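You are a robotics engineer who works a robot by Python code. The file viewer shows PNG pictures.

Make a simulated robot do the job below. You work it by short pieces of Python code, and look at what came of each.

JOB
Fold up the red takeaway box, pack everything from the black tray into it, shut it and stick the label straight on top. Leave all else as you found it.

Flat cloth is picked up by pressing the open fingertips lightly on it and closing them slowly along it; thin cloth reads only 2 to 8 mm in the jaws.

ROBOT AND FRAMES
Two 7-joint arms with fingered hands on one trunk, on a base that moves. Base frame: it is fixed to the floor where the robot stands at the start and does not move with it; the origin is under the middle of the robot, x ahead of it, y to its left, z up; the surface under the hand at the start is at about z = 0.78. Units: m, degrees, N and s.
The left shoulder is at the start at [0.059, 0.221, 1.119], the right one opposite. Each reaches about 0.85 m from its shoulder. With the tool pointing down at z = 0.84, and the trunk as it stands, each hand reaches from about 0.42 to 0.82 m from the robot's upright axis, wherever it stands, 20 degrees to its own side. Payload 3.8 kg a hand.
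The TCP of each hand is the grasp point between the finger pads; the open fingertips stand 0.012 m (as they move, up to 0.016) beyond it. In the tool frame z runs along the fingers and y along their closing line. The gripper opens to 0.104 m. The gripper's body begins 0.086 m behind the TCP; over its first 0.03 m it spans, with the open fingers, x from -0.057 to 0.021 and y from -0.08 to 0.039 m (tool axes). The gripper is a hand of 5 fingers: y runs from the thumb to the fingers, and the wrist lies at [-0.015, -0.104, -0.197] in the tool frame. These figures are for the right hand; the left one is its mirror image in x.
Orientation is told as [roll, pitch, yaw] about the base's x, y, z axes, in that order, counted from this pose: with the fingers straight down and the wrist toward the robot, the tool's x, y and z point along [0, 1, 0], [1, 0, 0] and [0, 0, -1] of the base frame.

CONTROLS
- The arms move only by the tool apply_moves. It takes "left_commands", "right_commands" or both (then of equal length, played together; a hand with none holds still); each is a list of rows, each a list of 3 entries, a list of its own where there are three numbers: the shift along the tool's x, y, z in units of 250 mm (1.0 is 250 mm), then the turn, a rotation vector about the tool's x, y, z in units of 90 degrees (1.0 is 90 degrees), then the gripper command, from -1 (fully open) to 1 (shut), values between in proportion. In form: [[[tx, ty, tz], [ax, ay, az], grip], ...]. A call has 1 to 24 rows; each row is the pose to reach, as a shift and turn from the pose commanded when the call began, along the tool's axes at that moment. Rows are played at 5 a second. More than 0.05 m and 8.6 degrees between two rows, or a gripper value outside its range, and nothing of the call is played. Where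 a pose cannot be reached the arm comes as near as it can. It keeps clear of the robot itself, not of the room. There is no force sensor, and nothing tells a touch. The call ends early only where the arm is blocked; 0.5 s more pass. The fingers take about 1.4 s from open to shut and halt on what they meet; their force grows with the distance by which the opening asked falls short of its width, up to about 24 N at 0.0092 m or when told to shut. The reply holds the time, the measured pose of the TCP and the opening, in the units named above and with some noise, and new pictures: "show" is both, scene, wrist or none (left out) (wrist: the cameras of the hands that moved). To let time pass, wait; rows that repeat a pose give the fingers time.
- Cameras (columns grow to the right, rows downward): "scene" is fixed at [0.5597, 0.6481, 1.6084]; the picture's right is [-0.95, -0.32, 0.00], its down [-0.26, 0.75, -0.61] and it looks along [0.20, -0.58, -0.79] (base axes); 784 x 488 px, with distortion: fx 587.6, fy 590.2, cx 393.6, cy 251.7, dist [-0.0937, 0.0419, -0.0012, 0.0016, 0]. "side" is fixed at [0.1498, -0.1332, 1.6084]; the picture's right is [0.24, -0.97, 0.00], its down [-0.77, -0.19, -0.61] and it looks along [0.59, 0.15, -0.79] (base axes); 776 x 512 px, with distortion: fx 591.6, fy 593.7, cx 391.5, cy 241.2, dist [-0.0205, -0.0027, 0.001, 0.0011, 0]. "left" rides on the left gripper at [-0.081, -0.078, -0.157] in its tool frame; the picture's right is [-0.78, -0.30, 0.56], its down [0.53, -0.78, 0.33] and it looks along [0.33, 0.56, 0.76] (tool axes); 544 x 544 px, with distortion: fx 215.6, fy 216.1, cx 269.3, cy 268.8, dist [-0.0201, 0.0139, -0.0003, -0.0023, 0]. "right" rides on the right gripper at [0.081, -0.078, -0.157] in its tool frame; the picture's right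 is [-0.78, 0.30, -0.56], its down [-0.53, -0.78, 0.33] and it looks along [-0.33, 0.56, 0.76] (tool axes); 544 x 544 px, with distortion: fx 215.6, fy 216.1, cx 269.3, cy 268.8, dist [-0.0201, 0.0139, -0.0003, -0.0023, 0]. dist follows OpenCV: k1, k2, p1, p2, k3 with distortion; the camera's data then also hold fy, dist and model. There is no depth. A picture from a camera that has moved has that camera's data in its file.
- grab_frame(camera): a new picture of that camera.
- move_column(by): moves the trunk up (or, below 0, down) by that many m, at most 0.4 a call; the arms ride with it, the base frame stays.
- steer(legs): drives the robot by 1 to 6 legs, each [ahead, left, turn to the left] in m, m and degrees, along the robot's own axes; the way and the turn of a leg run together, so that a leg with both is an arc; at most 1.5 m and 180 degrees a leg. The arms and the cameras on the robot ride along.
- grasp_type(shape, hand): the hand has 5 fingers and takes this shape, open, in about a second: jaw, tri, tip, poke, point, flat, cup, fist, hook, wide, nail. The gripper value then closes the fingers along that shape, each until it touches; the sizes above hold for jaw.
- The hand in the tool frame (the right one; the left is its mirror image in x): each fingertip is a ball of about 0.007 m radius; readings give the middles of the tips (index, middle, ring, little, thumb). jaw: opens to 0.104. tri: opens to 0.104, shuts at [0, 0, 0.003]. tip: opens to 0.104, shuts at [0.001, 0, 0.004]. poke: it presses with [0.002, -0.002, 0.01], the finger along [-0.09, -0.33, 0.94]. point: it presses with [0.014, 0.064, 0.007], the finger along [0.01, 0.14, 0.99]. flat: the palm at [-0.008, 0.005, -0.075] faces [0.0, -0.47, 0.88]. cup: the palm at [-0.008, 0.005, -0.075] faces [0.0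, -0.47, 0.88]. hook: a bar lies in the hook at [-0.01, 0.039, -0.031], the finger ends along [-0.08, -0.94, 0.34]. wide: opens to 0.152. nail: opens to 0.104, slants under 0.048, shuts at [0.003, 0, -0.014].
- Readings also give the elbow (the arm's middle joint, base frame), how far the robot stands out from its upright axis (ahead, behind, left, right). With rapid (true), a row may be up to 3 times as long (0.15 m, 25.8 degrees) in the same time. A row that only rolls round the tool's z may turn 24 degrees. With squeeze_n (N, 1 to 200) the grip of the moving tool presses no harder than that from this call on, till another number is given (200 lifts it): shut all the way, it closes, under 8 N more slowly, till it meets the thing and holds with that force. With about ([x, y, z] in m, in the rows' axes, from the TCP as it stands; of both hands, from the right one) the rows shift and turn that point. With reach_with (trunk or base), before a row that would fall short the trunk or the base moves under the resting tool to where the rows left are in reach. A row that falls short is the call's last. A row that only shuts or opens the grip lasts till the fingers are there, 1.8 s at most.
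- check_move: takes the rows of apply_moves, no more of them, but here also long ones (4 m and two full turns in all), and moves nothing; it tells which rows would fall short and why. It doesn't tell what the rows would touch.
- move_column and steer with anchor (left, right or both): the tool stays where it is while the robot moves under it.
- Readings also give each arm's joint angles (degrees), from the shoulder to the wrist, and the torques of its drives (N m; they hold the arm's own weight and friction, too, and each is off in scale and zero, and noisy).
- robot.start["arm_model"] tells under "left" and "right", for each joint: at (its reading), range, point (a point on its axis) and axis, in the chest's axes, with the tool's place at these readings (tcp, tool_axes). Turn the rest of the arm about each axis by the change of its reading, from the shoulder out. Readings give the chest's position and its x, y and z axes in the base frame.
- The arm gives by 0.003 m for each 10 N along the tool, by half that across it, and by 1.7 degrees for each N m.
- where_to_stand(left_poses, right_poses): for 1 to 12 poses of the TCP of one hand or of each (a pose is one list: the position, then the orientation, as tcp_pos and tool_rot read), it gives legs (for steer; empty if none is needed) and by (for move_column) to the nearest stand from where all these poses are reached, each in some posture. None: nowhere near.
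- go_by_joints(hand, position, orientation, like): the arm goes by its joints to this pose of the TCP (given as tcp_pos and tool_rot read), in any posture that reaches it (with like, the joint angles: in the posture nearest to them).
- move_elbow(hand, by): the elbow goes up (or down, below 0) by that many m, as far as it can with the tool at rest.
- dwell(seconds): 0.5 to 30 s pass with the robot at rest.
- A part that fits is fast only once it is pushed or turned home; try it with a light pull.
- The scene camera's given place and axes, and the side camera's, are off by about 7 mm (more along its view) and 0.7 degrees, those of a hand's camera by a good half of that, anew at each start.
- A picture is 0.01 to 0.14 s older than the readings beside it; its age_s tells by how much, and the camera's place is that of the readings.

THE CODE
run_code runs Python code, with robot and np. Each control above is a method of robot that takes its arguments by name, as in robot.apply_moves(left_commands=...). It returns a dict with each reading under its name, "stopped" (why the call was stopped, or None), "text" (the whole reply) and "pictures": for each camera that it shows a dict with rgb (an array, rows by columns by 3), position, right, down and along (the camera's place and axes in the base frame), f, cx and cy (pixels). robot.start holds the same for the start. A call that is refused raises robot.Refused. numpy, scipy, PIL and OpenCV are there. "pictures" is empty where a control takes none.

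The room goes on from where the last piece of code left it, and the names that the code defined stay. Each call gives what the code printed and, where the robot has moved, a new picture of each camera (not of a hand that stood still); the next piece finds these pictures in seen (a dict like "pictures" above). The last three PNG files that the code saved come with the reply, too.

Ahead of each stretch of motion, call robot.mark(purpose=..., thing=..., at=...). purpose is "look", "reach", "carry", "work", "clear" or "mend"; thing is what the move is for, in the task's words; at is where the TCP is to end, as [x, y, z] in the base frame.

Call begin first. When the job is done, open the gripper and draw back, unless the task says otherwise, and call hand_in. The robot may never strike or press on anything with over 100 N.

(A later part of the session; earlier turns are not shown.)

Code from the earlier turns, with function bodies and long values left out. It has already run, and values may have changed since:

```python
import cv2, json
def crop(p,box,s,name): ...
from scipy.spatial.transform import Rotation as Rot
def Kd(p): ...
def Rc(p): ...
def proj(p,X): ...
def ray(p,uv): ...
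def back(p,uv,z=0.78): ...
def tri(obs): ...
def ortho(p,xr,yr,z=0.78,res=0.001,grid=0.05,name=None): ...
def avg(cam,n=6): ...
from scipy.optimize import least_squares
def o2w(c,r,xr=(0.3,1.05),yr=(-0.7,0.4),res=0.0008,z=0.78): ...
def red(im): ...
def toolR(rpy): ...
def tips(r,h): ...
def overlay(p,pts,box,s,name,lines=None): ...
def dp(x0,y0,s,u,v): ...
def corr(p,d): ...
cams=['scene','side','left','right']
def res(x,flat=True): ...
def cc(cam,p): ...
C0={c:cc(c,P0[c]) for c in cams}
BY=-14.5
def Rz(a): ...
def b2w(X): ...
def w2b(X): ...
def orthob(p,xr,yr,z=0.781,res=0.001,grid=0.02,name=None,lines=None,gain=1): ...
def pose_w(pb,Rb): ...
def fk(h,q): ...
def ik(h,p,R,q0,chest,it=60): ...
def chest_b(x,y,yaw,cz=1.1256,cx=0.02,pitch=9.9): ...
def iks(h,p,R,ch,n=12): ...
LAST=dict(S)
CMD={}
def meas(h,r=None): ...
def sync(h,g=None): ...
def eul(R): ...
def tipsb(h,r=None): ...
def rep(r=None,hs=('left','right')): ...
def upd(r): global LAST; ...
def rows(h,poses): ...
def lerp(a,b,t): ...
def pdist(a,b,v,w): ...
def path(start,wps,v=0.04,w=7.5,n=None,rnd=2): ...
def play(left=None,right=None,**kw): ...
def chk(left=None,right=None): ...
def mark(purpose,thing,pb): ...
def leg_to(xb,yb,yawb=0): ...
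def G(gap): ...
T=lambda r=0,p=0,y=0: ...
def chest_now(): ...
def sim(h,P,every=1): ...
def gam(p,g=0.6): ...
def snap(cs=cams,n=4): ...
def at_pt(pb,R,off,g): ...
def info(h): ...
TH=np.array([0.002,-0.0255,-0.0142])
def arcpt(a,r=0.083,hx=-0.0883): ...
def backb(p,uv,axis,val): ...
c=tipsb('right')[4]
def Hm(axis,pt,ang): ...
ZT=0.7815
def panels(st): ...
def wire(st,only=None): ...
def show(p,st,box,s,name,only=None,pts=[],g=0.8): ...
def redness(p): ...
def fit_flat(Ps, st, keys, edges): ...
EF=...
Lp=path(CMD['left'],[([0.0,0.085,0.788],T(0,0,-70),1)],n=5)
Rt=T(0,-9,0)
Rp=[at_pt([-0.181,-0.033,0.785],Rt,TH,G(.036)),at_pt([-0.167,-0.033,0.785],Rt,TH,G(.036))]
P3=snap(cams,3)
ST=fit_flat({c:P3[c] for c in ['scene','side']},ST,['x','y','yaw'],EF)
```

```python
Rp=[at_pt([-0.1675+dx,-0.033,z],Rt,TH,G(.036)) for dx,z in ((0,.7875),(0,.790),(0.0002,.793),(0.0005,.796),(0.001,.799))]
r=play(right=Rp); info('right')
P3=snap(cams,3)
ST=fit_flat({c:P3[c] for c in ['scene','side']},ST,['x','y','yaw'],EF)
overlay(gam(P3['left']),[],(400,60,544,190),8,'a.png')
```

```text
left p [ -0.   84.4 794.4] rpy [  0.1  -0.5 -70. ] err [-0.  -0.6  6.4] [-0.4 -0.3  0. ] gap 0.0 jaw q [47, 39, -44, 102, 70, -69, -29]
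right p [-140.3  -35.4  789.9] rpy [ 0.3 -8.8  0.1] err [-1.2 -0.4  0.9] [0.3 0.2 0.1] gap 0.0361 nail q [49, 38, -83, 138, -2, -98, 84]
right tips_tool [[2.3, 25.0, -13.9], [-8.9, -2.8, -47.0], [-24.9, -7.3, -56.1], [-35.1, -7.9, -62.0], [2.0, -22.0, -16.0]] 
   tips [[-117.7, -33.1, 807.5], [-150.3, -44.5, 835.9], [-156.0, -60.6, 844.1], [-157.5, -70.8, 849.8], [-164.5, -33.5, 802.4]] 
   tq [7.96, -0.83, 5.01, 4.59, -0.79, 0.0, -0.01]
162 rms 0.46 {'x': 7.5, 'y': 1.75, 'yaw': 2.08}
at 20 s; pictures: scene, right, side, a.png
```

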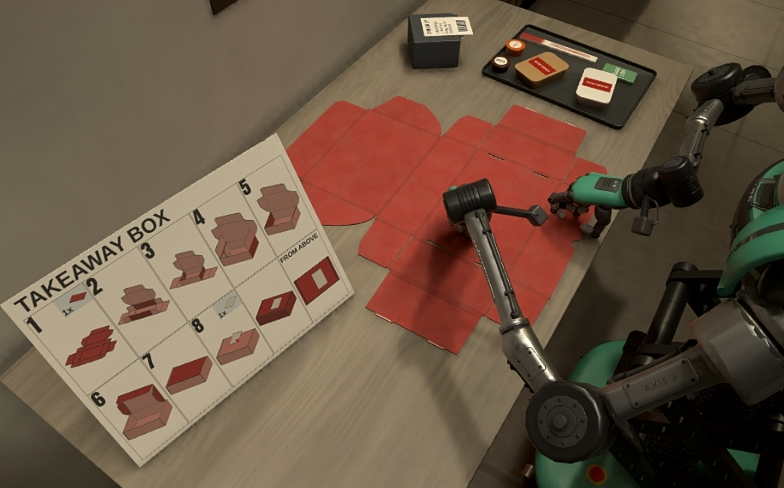

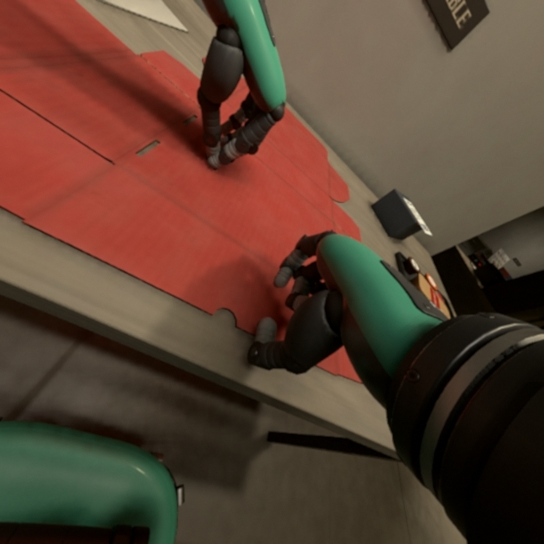

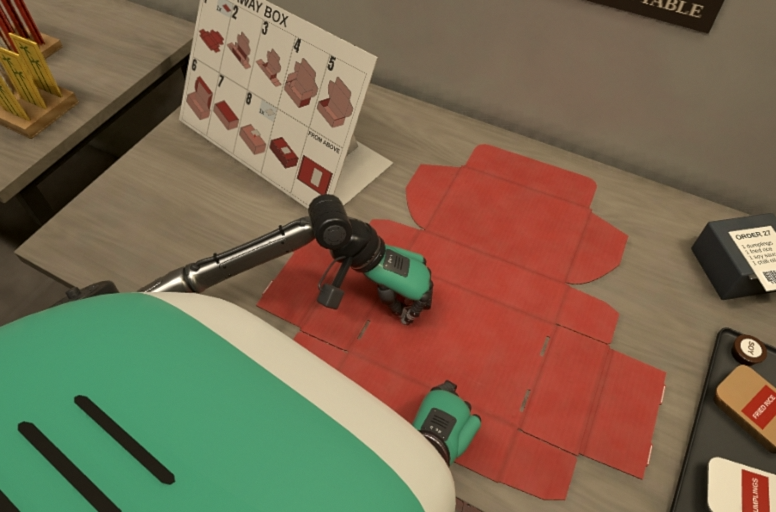

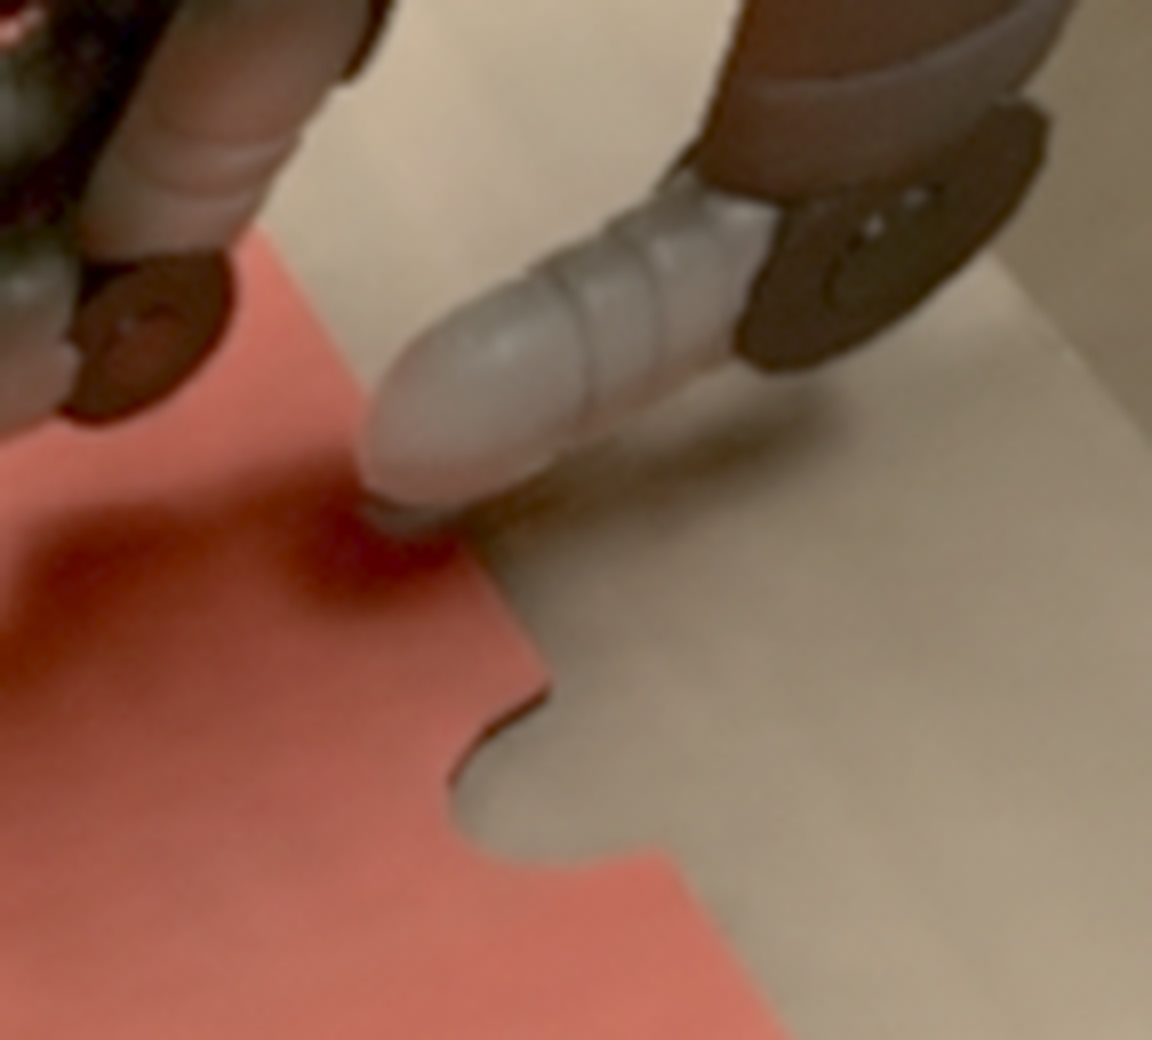

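```python
mark('carry','red takeaway box blank',[-0.025,0.085,0.794])
Lp=path(CMD['left'],[([-0.002,0.085,0.7915],T(0,0,-70),1),([-0.027,0.085,0.7915],T(0,0,-70),1)],n=5)
Rp=path(CMD['right'],[at_pt([-0.178,-0.033,0.825],T(0,-12,0),TH,G(.044))],n=5)
r=play(Lp,Rp); info('left'); info('right')
P3=snap(['scene','side'],3)
ST=fit_flat(P3,ST,['x','y','yaw'],EF)
```

```text
left p [-27.2  84.7 794.7] rpy [  0.1  -0.2 -70. ] err [-0.2 -0.3  3.2] [-0.2 -0.2  0. ] gap 0.0 jaw q [44, 42, -44, 108, 69, -68, -26]
right p [-151.8  -34.4  818. ] rpy [  0.1 -11.8   0.1] err [-1.7  0.6  1.6] [0.1 0.2 0.1] gap 0.0438 nail q [50, 38, -83, 142, -5, -104, 83]
left tips_tool [[-6.7, 3.6, 3.8], [10.5, 1.9, 3.0], [27.1, 4.6, 1.2], [43.1, 6.4, -11.5], [1.2, -1.2, 0.6]] 
   tips [[-32.2, 79.0, 790.9], [-16.6, 86.5, 791.7], [-0.1, 89.6, 793.6], [15.5, 93.5, 806.3], [-26.5, 86.2, 794.1]] 
   tq [9.0, 2.78, 4.94, 2.62, 0.24, 0.1, -0.04]
right tips_tool [[1.4, 28.7, -14.1], [-8.9, -2.8, -47.0], [-24.9, -7.3, -56.1], [-35.1, -7.9, -62.0], [0.5, -29.6, -14.4]] 
   tips [[-126.6, -33.0, 837.7], [-164.2, -43.4, 863.4], [-170.4, -59.4, 871.4], [-172.2, -69.7, 877.0], [-183.7, -34.0, 826.0]] 
   tq [7.34, -0.75, 4.64, 4.6, -0.87, 0.03, -0.02]
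166 rms 0.45 {'x': 7.51, 'y': 1.81, 'yaw': 2.07}
at 21 s; pictures: scene, right, left, side
```

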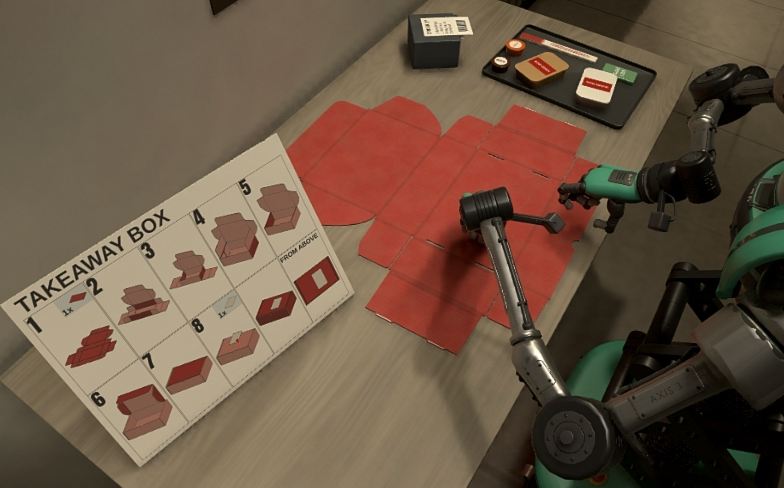

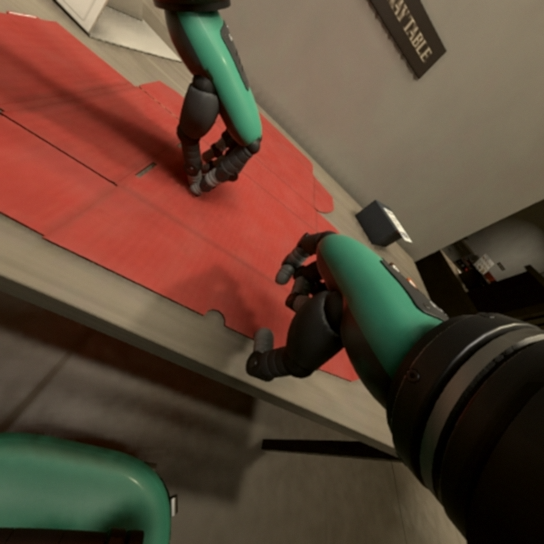

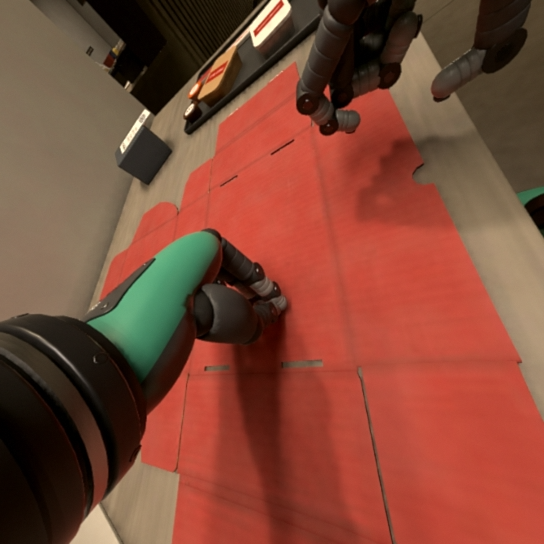

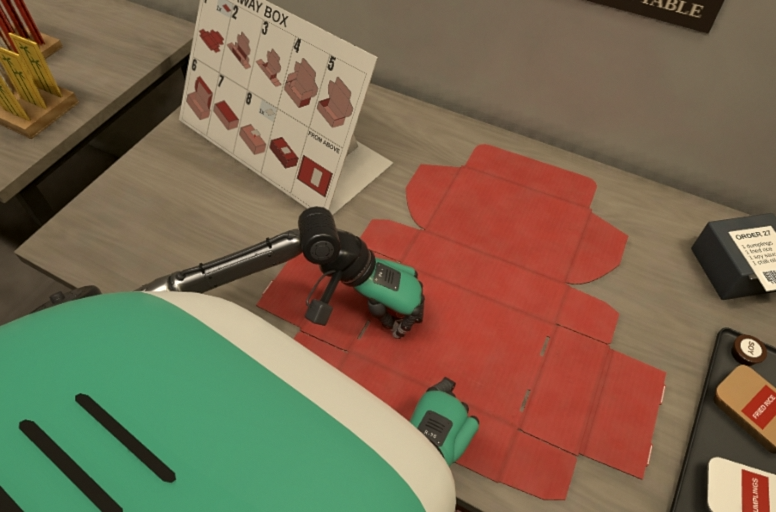

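```python
mark('mend','red takeaway box blank',[0.035,0.065,0.790])
RL=T(0,0,-88)
Lp=path(CMD['left'],[([-0.015,0.08,0.812],T(0,0,-75),0.3)],n=3)
Lp+=path(Lp[-1],[([0.035,0.065,0.812],RL,-1)],n=5)
Lp+=path(Lp[-1],[([0.035,0.065,0.7885],RL,-1)],n=3)
r=play(Lp); info('left')
mark('carry','red takeaway box blank',[0.015,0.065,0.790])
r=play(path(CMD['left'],[([0.015,0.065,0.7885],RL,-1)],n=3)); info('left')
P3=snap(['scene','side','right'],3)
ST=fit_flat({c:P3[c] for c in ['scene','side']},dict(ST,x=-10),['x','y','yaw'],EF)
overlay(gam(P3['right']),[],(100,0,330,230),5,'a.png')
```

```text
left p [ 34.1  64.8 795.1] rpy [  0.   -0.8 -87.9] err [-0.9 -0.2  6.6] [-0.8 -0.   0.1] gap 0.0942 jaw q [56, 28, -46, 82, 80, -77, -53]
right p [-151.7  -35.2  817.6] rpy [  0.  -11.8   0.1] err [-1.6 -0.2  1.2] [-0.   0.2  0.1] gap 0.0438 nail q [50, 38, -83, 142, -5, -104, 83]
left tips_tool [[-6.1, 58.0, 3.5], [11.4, 55.0, 4.0], [28.2, 60.1, 0.1], [43.3, 55.5, -18.0], [0.4, -58.7, 2.4]] 
   tips [[30.1, 6.6, 792.4], [47.5, 10.2, 791.9], [64.4, 5.8, 795.8], [79.4, 11.2, 813.9], [32.3, 123.4, 791.9]] 
   tq [10.12, 0.38, 3.18, 3.09, 0.09, 0.22, -0.08]
left p [ 14.9  63.5 792.7] rpy [  0.1  -0.8 -87.7] err [-0.1 -1.5  4.2] [-0.8 -0.1  0.3] gap 0.0978 jaw q [54, 32, -47, 88, 80, -76, -50]
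right p [-150.1  -36.   817.1] rpy [  0.  -11.7   0.1] err [ 0.  -1.   0.7] [-0.   0.3  0.1] gap 0.0438 nail q [50, 38, -83, 142, -5, -104, 83]
left tips_tool [[-6.0, 59.2, 2.4], [12.0, 64.0, 3.2], [28.2, 60.1, 0.1], [42.2, 54.4, -16.6], [0.1, -59.2, 1.0]] 
   tips [[11.2, 4.1, 791.1], [29.4, 0.0, 790.4], [45.5, 4.6, 793.5], [59.2, 11.1, 810.1], [12.6, 122.7, 790.9]] 
   tq [9.82, 1.53, 3.82, 2.76, 0.19, -0.66, 0.0]
162 rms 0.45 {'x': 7.46, 'y': 1.7, 'yaw': 2.09}
at 28 s; pictures: scene, left, side, a.png
```

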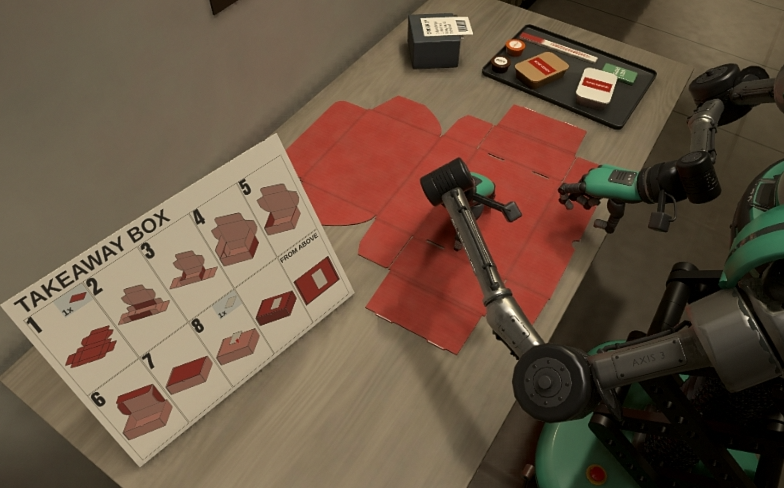

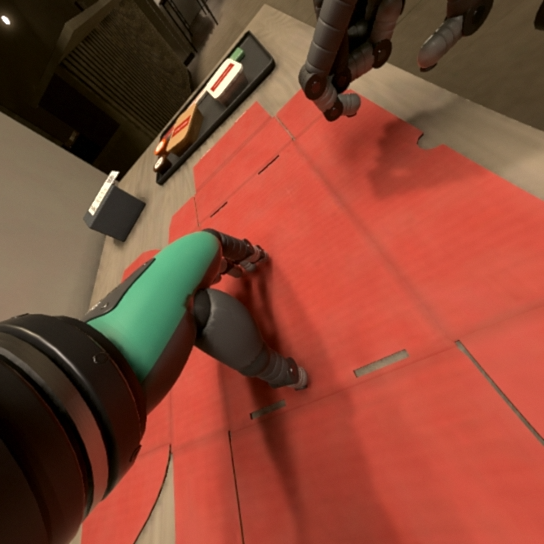

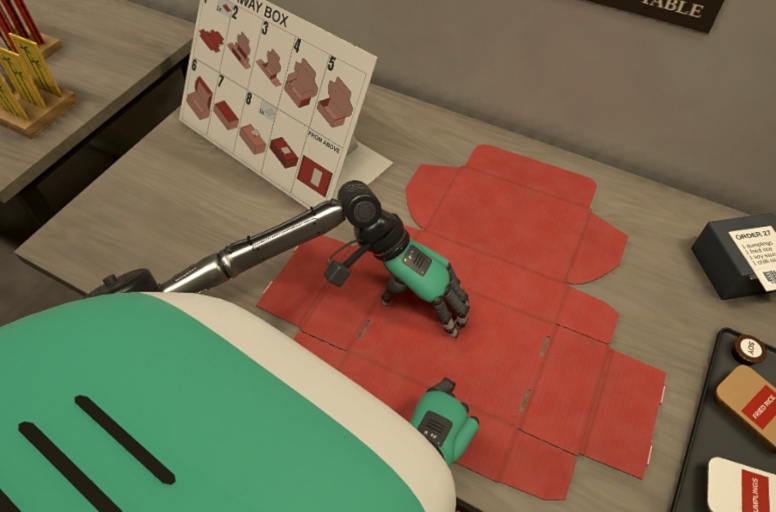

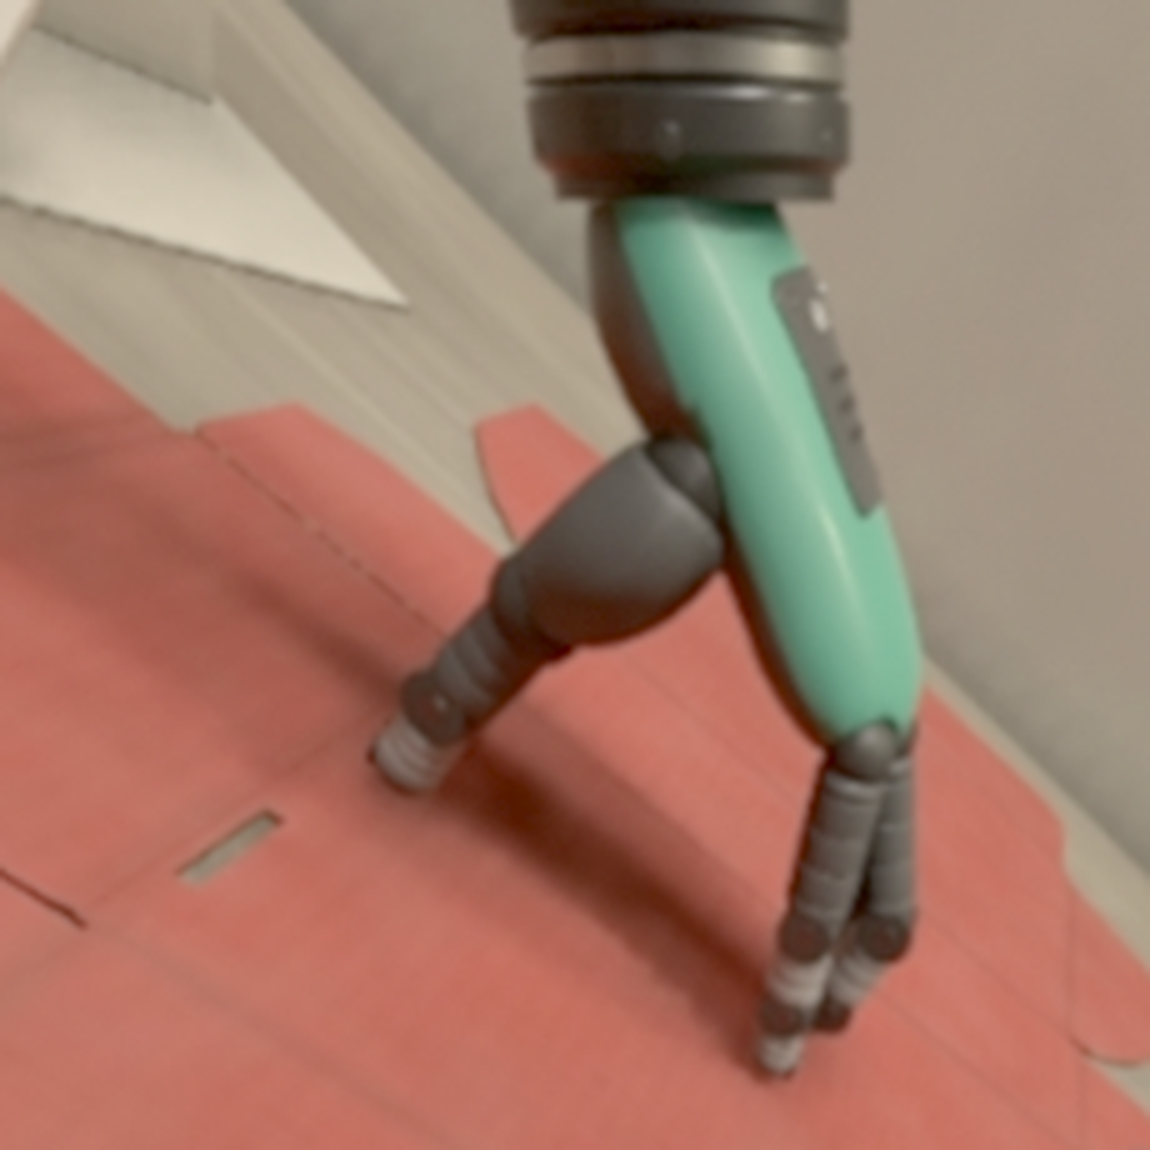

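```python
mark('mend','red takeaway box blank',[0.02,0.125,0.770])
r=play(path(CMD['left'],[([0.018,0.125,0.803],RL,-1)],v=0.03))
upd(robot.grasp_type(shape='flat',hand='left')); rep(); info('left')
```

```text
left p [ 16.1 128.6 802.8] rpy [  0.   -0.1 -88.1] err [-1.9  3.6 -0.2] [-0.1 -0.  -0.1] gap 0.0966 jaw q [53, 39, -43, 90, 85, -79, -55]
right p [-150.   -35.6  817.3] rpy [  0.  -11.8   0.1] err [ 0.1 -0.6  0.9] [-0.   0.2  0.1] gap 0.0438 nail q [50, 38, -83, 142, -5, -104, 83]
left p [ 16.6 128.4 803.2] rpy [ -0.1   0.  -88.1] err [-1.4  3.4  0.2] [-0.   0.1 -0.1] gap 0.0001 flat q [53, 38, -43, 90, 85, -79, -55]
right p [-149.9  -35.8  817.1] rpy [  0.  -11.7   0.1] err [ 0.2 -0.8  0.7] [-0.   0.3  0.1] gap 0.0438 nail q [50, 38, -83, 142, -5, -104, 83]
left tips_tool [[-12.0, 96.6, -23.9], [10.0, 102.1, -14.3], [32.4, 96.0, -22.8], [54.1, 74.5, -34.5], [-49.8, 50.9, -43.9]] 
   tips [[7.8, 31.5, 827.1], [30.0, 26.7, 817.5], [52.2, 33.6, 825.9], [73.2, 55.8, 837.6], [-31.4, 75.9, 847.2]] 
   tq [12.78, 2.03, 6.24, 3.15, 0.76, 0.54, -0.04]
at 31 s; pictures: scene, left, side
```

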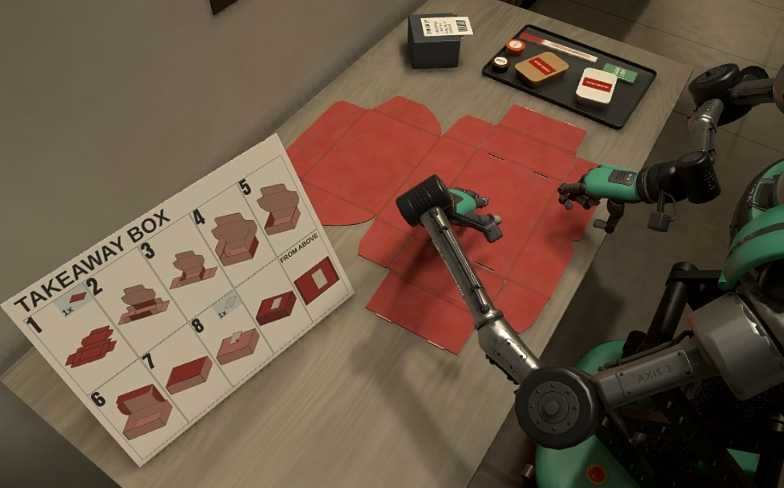

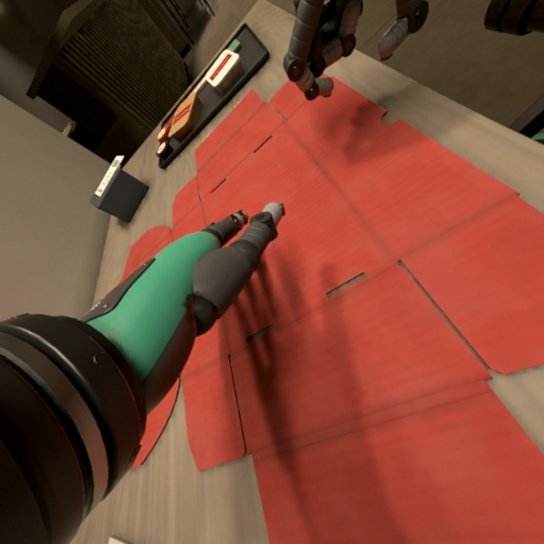

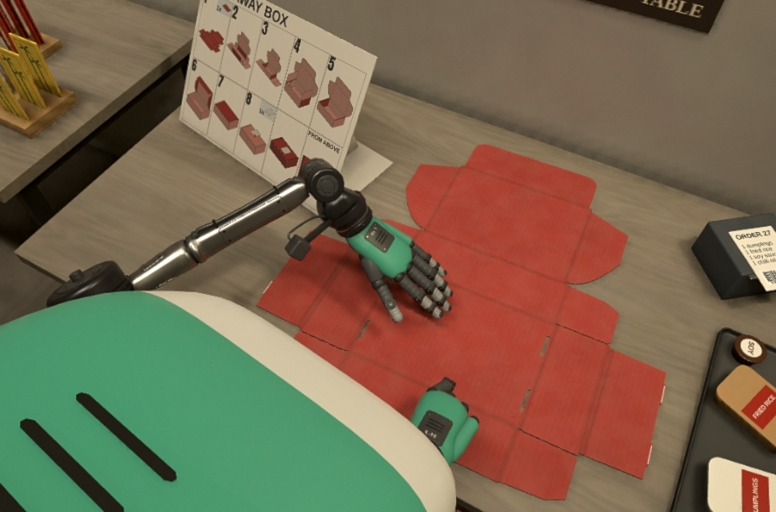

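```python
r=play(path(CMD['left'],[([0.012,0.122,0.762],RL,-1)],n=5)); info('left')
mark('carry','red takeaway box blank',[-0.008,0.122,0.762])
r=play(path(CMD['left'],[([-0.008,0.122,0.762],RL,-1)],n=3)); info('left')
P3=snap(['scene','side'],3)
ST=fit_flat(P3,dict(ST,x=-5),['x','y','yaw'],EF)
```

```text
left p [  9.8 122.8 765.6] rpy [ -0.   -0.9 -87.8] err [-2.2  0.8  3.6] [-0.9 -0.   0.2] gap 0.0001 flat q [49, 38, -44, 88, 83, -75, -58]
right p [-151.4  -35.5  816.4] rpy [  0.  -11.8   0.1] err [-1.3 -0.5 -0. ] [-0.   0.2  0.1] gap 0.0438 nail q [50, 38, -83, 142, -5, -104, 83]
left tips_tool [[-10.7, 94.0, -21.8], [11.2, 107.3, -20.8], [33.4, 97.3, -23.0], [53.3, 71.7, -31.8], [-40.3, 56.0, -46.8]] 
   tips [[2.7, 28.8, 788.9], [25.1, 16.3, 788.1], [46.9, 27.2, 790.1], [65.8, 53.7, 798.5], [-28.4, 66.0, 813.3]] 
   tq [9.61, 2.44, 4.44, 3.12, 0.34, 0.12, -0.03]
left p [ -8.5 122.5 764.8] rpy [  0.1  -0.8 -87.6] err [-0.5  0.5  2.8] [-0.8 -0.1  0.4] gap 0.0001 flat q [47, 40, -43, 93, 83, -74, -56]
right p [-151.9  -34.8  815.6] rpy [  0.  -11.7   0.1] err [-1.8  0.2 -0.8] [-0.   0.3  0.1] gap 0.0438 nail q [50, 38, -83, 142, -5, -104, 83]
left tips_tool [[-12.3, 95.6, -24.5], [11.2, 107.3, -20.8], [33.4, 97.3, -23.0], [54.9, 73.2, -32.4], [-40.3, 56.0, -46.8]] 
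   tips [[-16.9, 26.8, 790.6], [7.1, 16.0, 787.1], [28.9, 27.0, 789.2], [49.3, 52.1, 798.3], [-46.6, 65.5, 812.3]] 
   tq [10.49, 3.0, 4.29, 2.81, 0.33, -0.47, -0.16]
160 rms 0.43 {'x': 5.67, 'y': 0.69, 'yaw': 2.22}
at 34 s; pictures: scene, left, side
```

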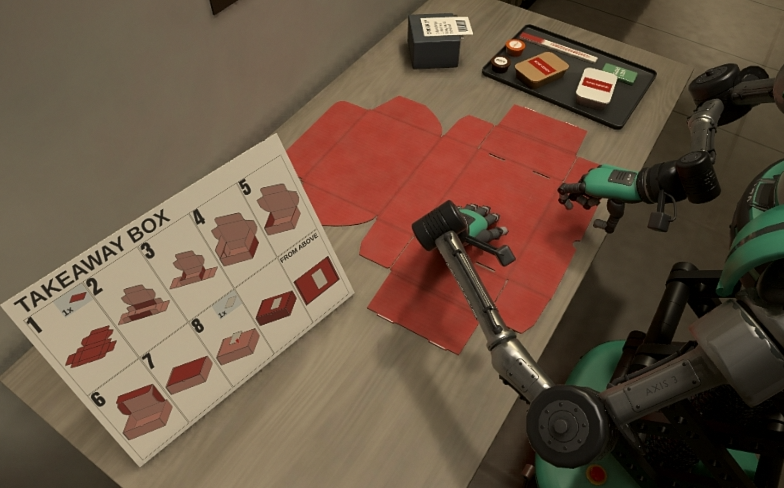

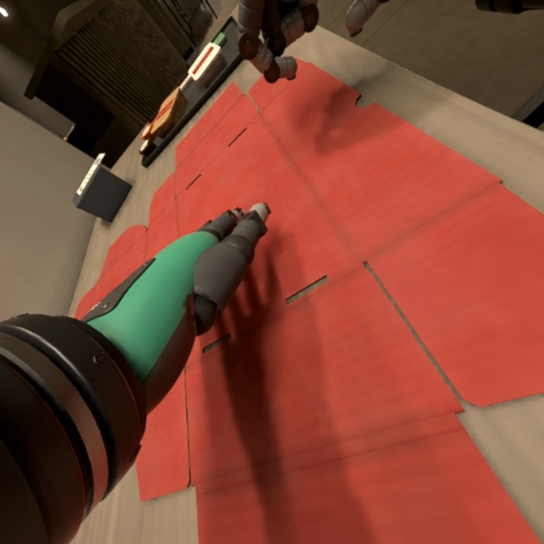

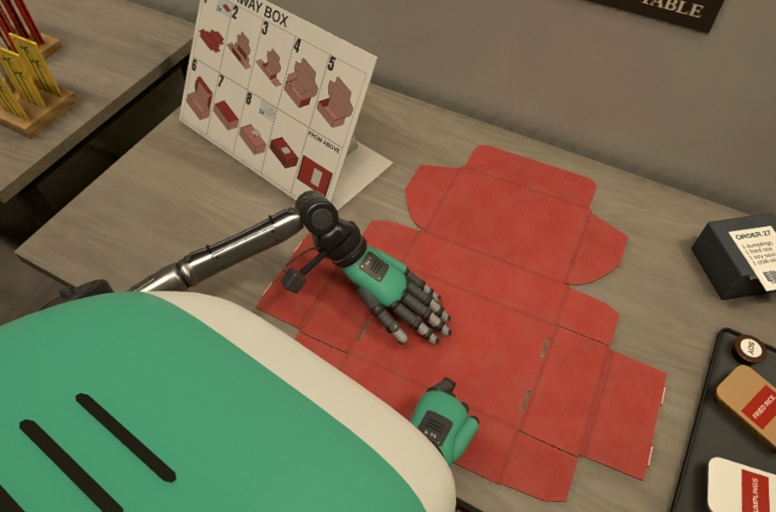

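```python
MID_L=np.array([0.010,0.1021,-0.0143]); IDX=np.array([0.0014,0.029,-0.0141])
mark('reach','back ears of the red takeaway box',[0.165,-0.182,0.778])
RL=T(0,0,-10); RR=T(0,7,0); g=G(.044)
Lp=path(CMD['left'],[([-0.005,0.125,0.80],T(0,0,-80),-1),at_pt([0.18,0.195,0.83],RL,MID_L,-1),at_pt([0.180,0.195,0.7835],RL,MID_L,-1)],n=16)
Rp=path(CMD['right'],[([-0.03,-0.09,0.86],T(0,0,0),g),at_pt([0.196,-0.183,0.84],RR,IDX,g),at_pt([0.196,-0.183,0.7875],RR,IDX,g)],n=16)
c=chk(Lp,Rp)
if 'short' not in c['text']:
    r=play(Lp,Rp); info('left'); info('right')
```

```text
every row is in reach
left fingertips at the last pose, as now bent (base frame): [[0.811, 0.005, 0.794], [0.832, 0.021, 0.79], [0.832, 0.045, 0.793], [0.818, 0.075, 0.802], [0.763, -0.004, 0.816]]
right fingertips at the last pose, as now bent (base frame): [[0.747, -0.349, 0.787], [0.718, -0.351, 0.824], [0.711, -0.366, 0.833], [0.708, -0.377, 0.839], [0.691, -0.334, 0.795]]
left p [ 75.7 203.5 769.9] rpy [ -0.3   0.3 -10.2] err [-2.1  0.6  0.7] [-0.2  0.3 -0.2] gap 0.0001 flat q [41, 43, -39, 100, 36, -65, 28]
right p [ 167.7 -185.1  777.1] rpy [ 0.2  7.1 -0.1] err [ 2.2 -0.7  0.1] [ 0.2  0.1 -0.1] gap 0.0438 nail q [68, 30, -59, 68, 44, -66, 34]
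left tips_tool [[-12.3, 95.6, -24.5], [10.7, 106.5, -19.0], [33.4, 97.3, -23.0], [54.4, 73.5, -32.5], [-40.3, 56.0, -46.8]] 
   tips [[167.7, 174.6, 794.0], [182.5, 195.3, 788.3], [177.5, 219.3, 792.2], [157.8, 244.2, 801.7], [123.9, 154.1, 816.6]] 
   tq [11.52, 3.09, 6.4, 3.41, -0.41, 0.83, 0.0]
right tips_tool [[1.4, 28.7, -14.1], [-8.9, -2.8, -47.0], [-24.9, -7.3, -56.1], [-35.1, -7.9, -62.0], [0.5, -29.6, -14.4]] 
   tips [[197.9, -183.8, 787.5], [170.7, -194.2, 824.1], [167.3, -210.2, 833.6], [167.4, -220.4, 839.5], [140.1, -184.6, 795.0]] 
   tq [15.39, 0.93, 6.17, 3.52, -0.42, 0.59, 0.03]
at 37 s; pictures: scene, right, left, side
```

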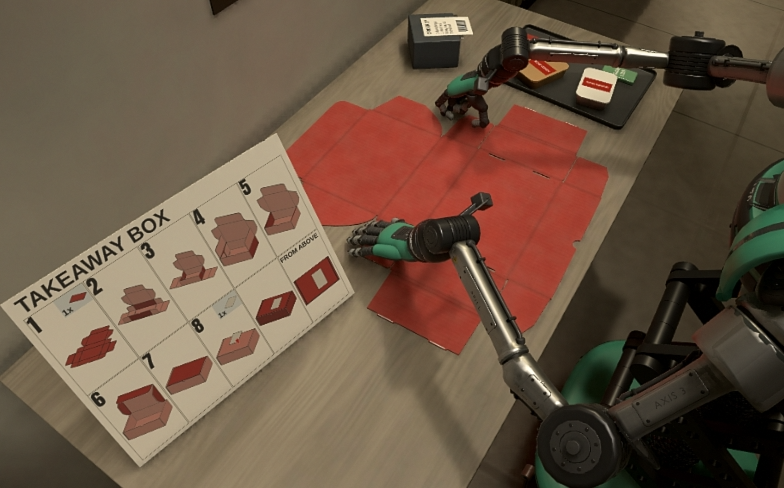

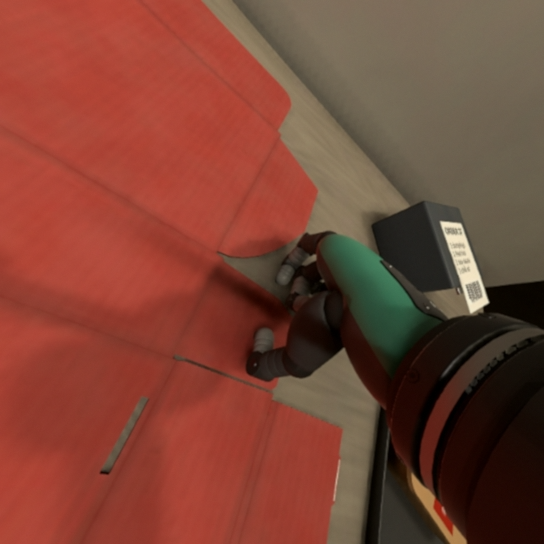

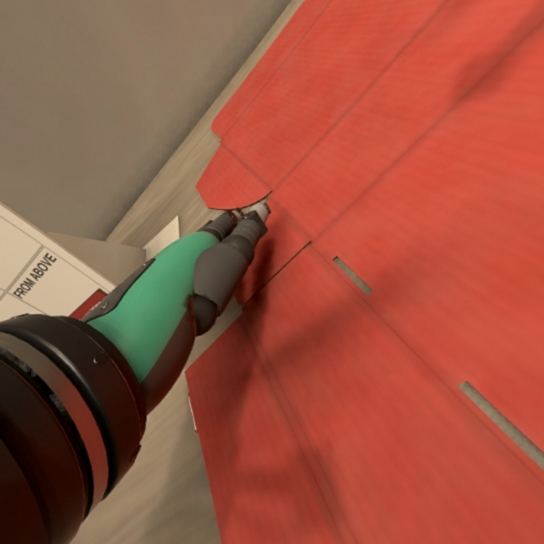

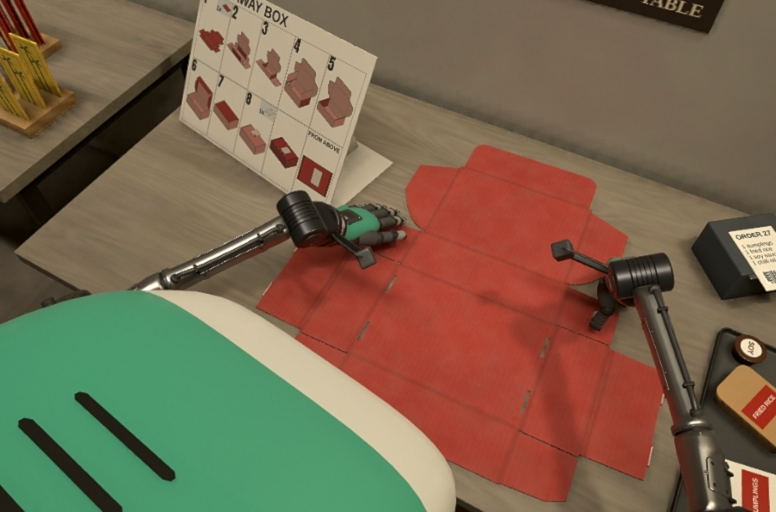

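```python
def sh(c,d,R=None,g=None): return (c[0]+np.array(d,float),c[1] if R is None else R,c[2] if g is None else g)
mark('carry','red takeaway box blank',[0.125,-0.185,0.775])
Lp=[sh(CMD['left'],[0,0,-0.004])]; Rp=[sh(CMD['right'],[0,0,-0.0015])]
Lp+=path(Lp[-1],[sh(Lp[-1],[-0.027,-0.004,0])],n=5); Rp+=path(Rp[-1],[sh(Rp[-1],[-0.039,-0.003,0])],n=5)
r=play(Lp,Rp); info('left'); info('right')
P3=snap(['scene','side'],3)
ST=fit_flat(P3,dict(ST,x=-12,yaw=0.5),['x','y','yaw'],EF)
```

```text
left p [ 47.6 200.1 765.1] rpy [ -0.1   0.1 -10.2] err [-3.1  1.2 -0.1] [-0.1  0.1 -0.2] gap 0.0001 flat q [36, 46, -38, 106, 34, -65, 31]
right p [ 126.9 -186.2  777.9] rpy [ 0.3  6.7 -0.2] err [0.4 1.2 2.4] [ 0.3 -0.3 -0.2] gap 0.0442 nail q [64, 37, -60, 82, 43, -68, 40]
left tips_tool [[-12.3, 95.6, -24.5], [11.0, 107.4, -20.8], [33.4, 97.3, -23.0], [54.4, 74.5, -33.6], [-40.3, 56.0, -46.8]] 
   tips [[139.6, 171.1, 789.5], [155.3, 191.9, 785.7], [149.3, 215.8, 787.9], [130.6, 240.5, 798.5], [95.7, 150.6, 811.9]] 
   tq [10.5, 4.12, 6.21, 3.07, -0.08, 0.33, -0.01]
right tips_tool [[1.4, 28.7, -14.1], [-8.9, -2.8, -47.0], [-24.9, -7.3, -56.1], [-35.1, -7.9, -62.0], [0.5, -29.6, -14.4]] 
   tips [[157.0, -184.9, 788.6], [129.5, -195.3, 824.9], [126.0, -211.4, 834.3], [126.1, -221.6, 840.2], [99.1, -185.6, 795.7]] 
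   tq [13.67, 0.96, 6.4, 2.38, -0.16, 0.11, -0.07]
145 rms 0.57 {'x': -16.72, 'y': 3.66, 'yaw': 0.5}
at 39 s; pictures: scene, right, left, side
```

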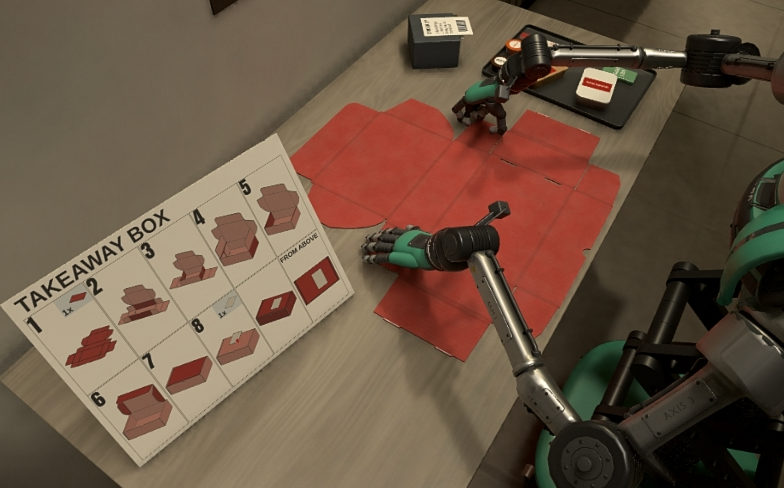

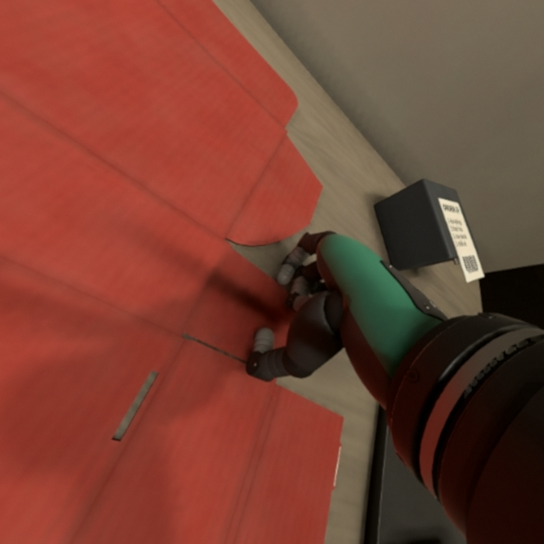

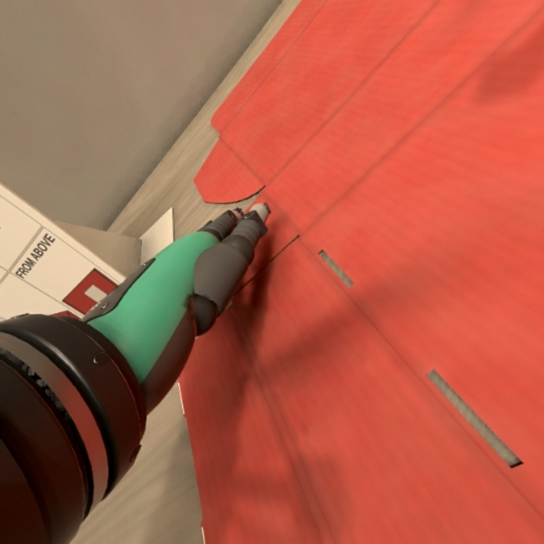

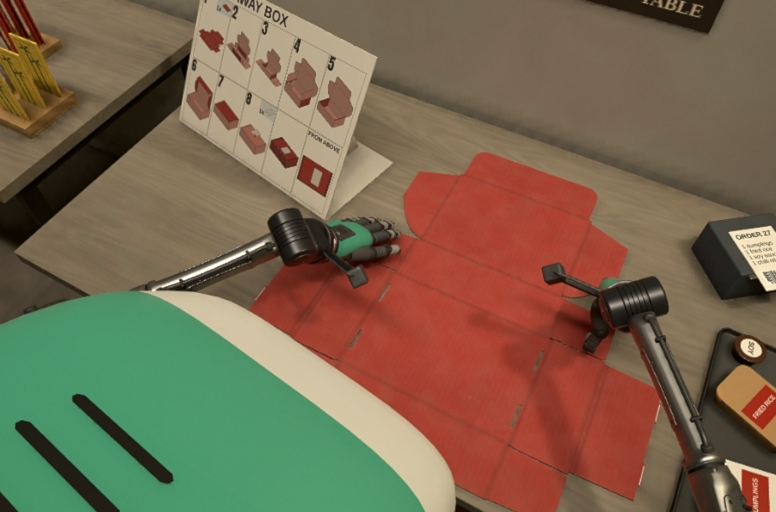

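```python
def drive(legs,**kw):
    x0,y0,h0=LAST['robot x, y, heading']; pm={h:meas(h) for h in CMD}
    upd(robot.steer(legs=legs,**kw)); x1,y1,h1=LAST['robot x, y, heading']
    a=w2b([x0,y0,0]); b=w2b([x1,y1,0]); Rr=Rz(h1-h0)
    for h in CMD:
        if kw.get('anchor') in (h,'both'): continue
        CMD[h]=(b+Rr@(CMD[h][0]-a),Rr@CMD[h][1],CMD[h][2])
    print('stand',np.round(b[:2]*1000,1),round(h1-BY,1),LAST['stopped']); rep()
mark('carry','red takeaway box blank',[-0.01,-0.185,0.775])
drive([[-0.135,0,0]]); info('left'); info('right')
P3=snap(cams,3)
ST=fit_flat({c:P3[c] for c in ['scene','side']},dict(ST,x=-152),['x','y','yaw'],EF[:-2])
show(P3['scene'],ST,(340,80,720,420),3,'a.png')
```

```text
stand [-634.6    4.4] 0.1 None
left p [-86.4 200.2 765.7] rpy [ -0.1   0.  -10.2] err [-2.9  0.6  0.5] [-0.1  0.  -0.1] gap 0.096 flat q [36, 46, -38, 107, 34, -65, 31]
right p [  -8.9 -185.7  776.3] rpy [ 0.1  7.  -0.2] err [-0.5  1.1  0.8] [ 0.1 -0.  -0.1] gap 0.0441 nail q [64, 37, -60, 82, 43, -68, 40]
left tips_tool [[-11.6, 96.6, -23.8], [9.8, 106.2, -19.5], [33.4, 97.3, -23.0], [54.1, 72.8, -33.3], [-40.3, 56.0, -46.8]] 
   tips [[6.7, 171.7, 789.5], [19.9, 191.0, 785.2], [15.3, 215.8, 788.6], [-5.1, 240.6, 798.9], [-38.4, 150.7, 812.6]] 
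   tq [9.42, 4.52, 6.17, 4.02, -0.29, 0.5, 0.06]
right tips_tool [[1.4, 28.7, -14.1], [-8.9, -2.8, -47.0], [-24.9, -7.3, -56.1], [-35.1, -7.9, -62.0], [0.5, -29.6, -14.4]] 
   tips [[21.3, -184.5, 786.8], [-6.0, -194.7, 823.3], [-9.4, -210.7, 832.8], [-9.3, -220.9, 838.7], [-36.5, -185.2, 794.2]] 
   tq [14.26, 1.27, 6.74, 2.82, -0.39, 0.46, 0.02]
90 rms 0.42 {'x': -155.23, 'y': 2.77, 'yaw': 0.89}
at 41 s; pictures: scene, right, left, side, a.png
```

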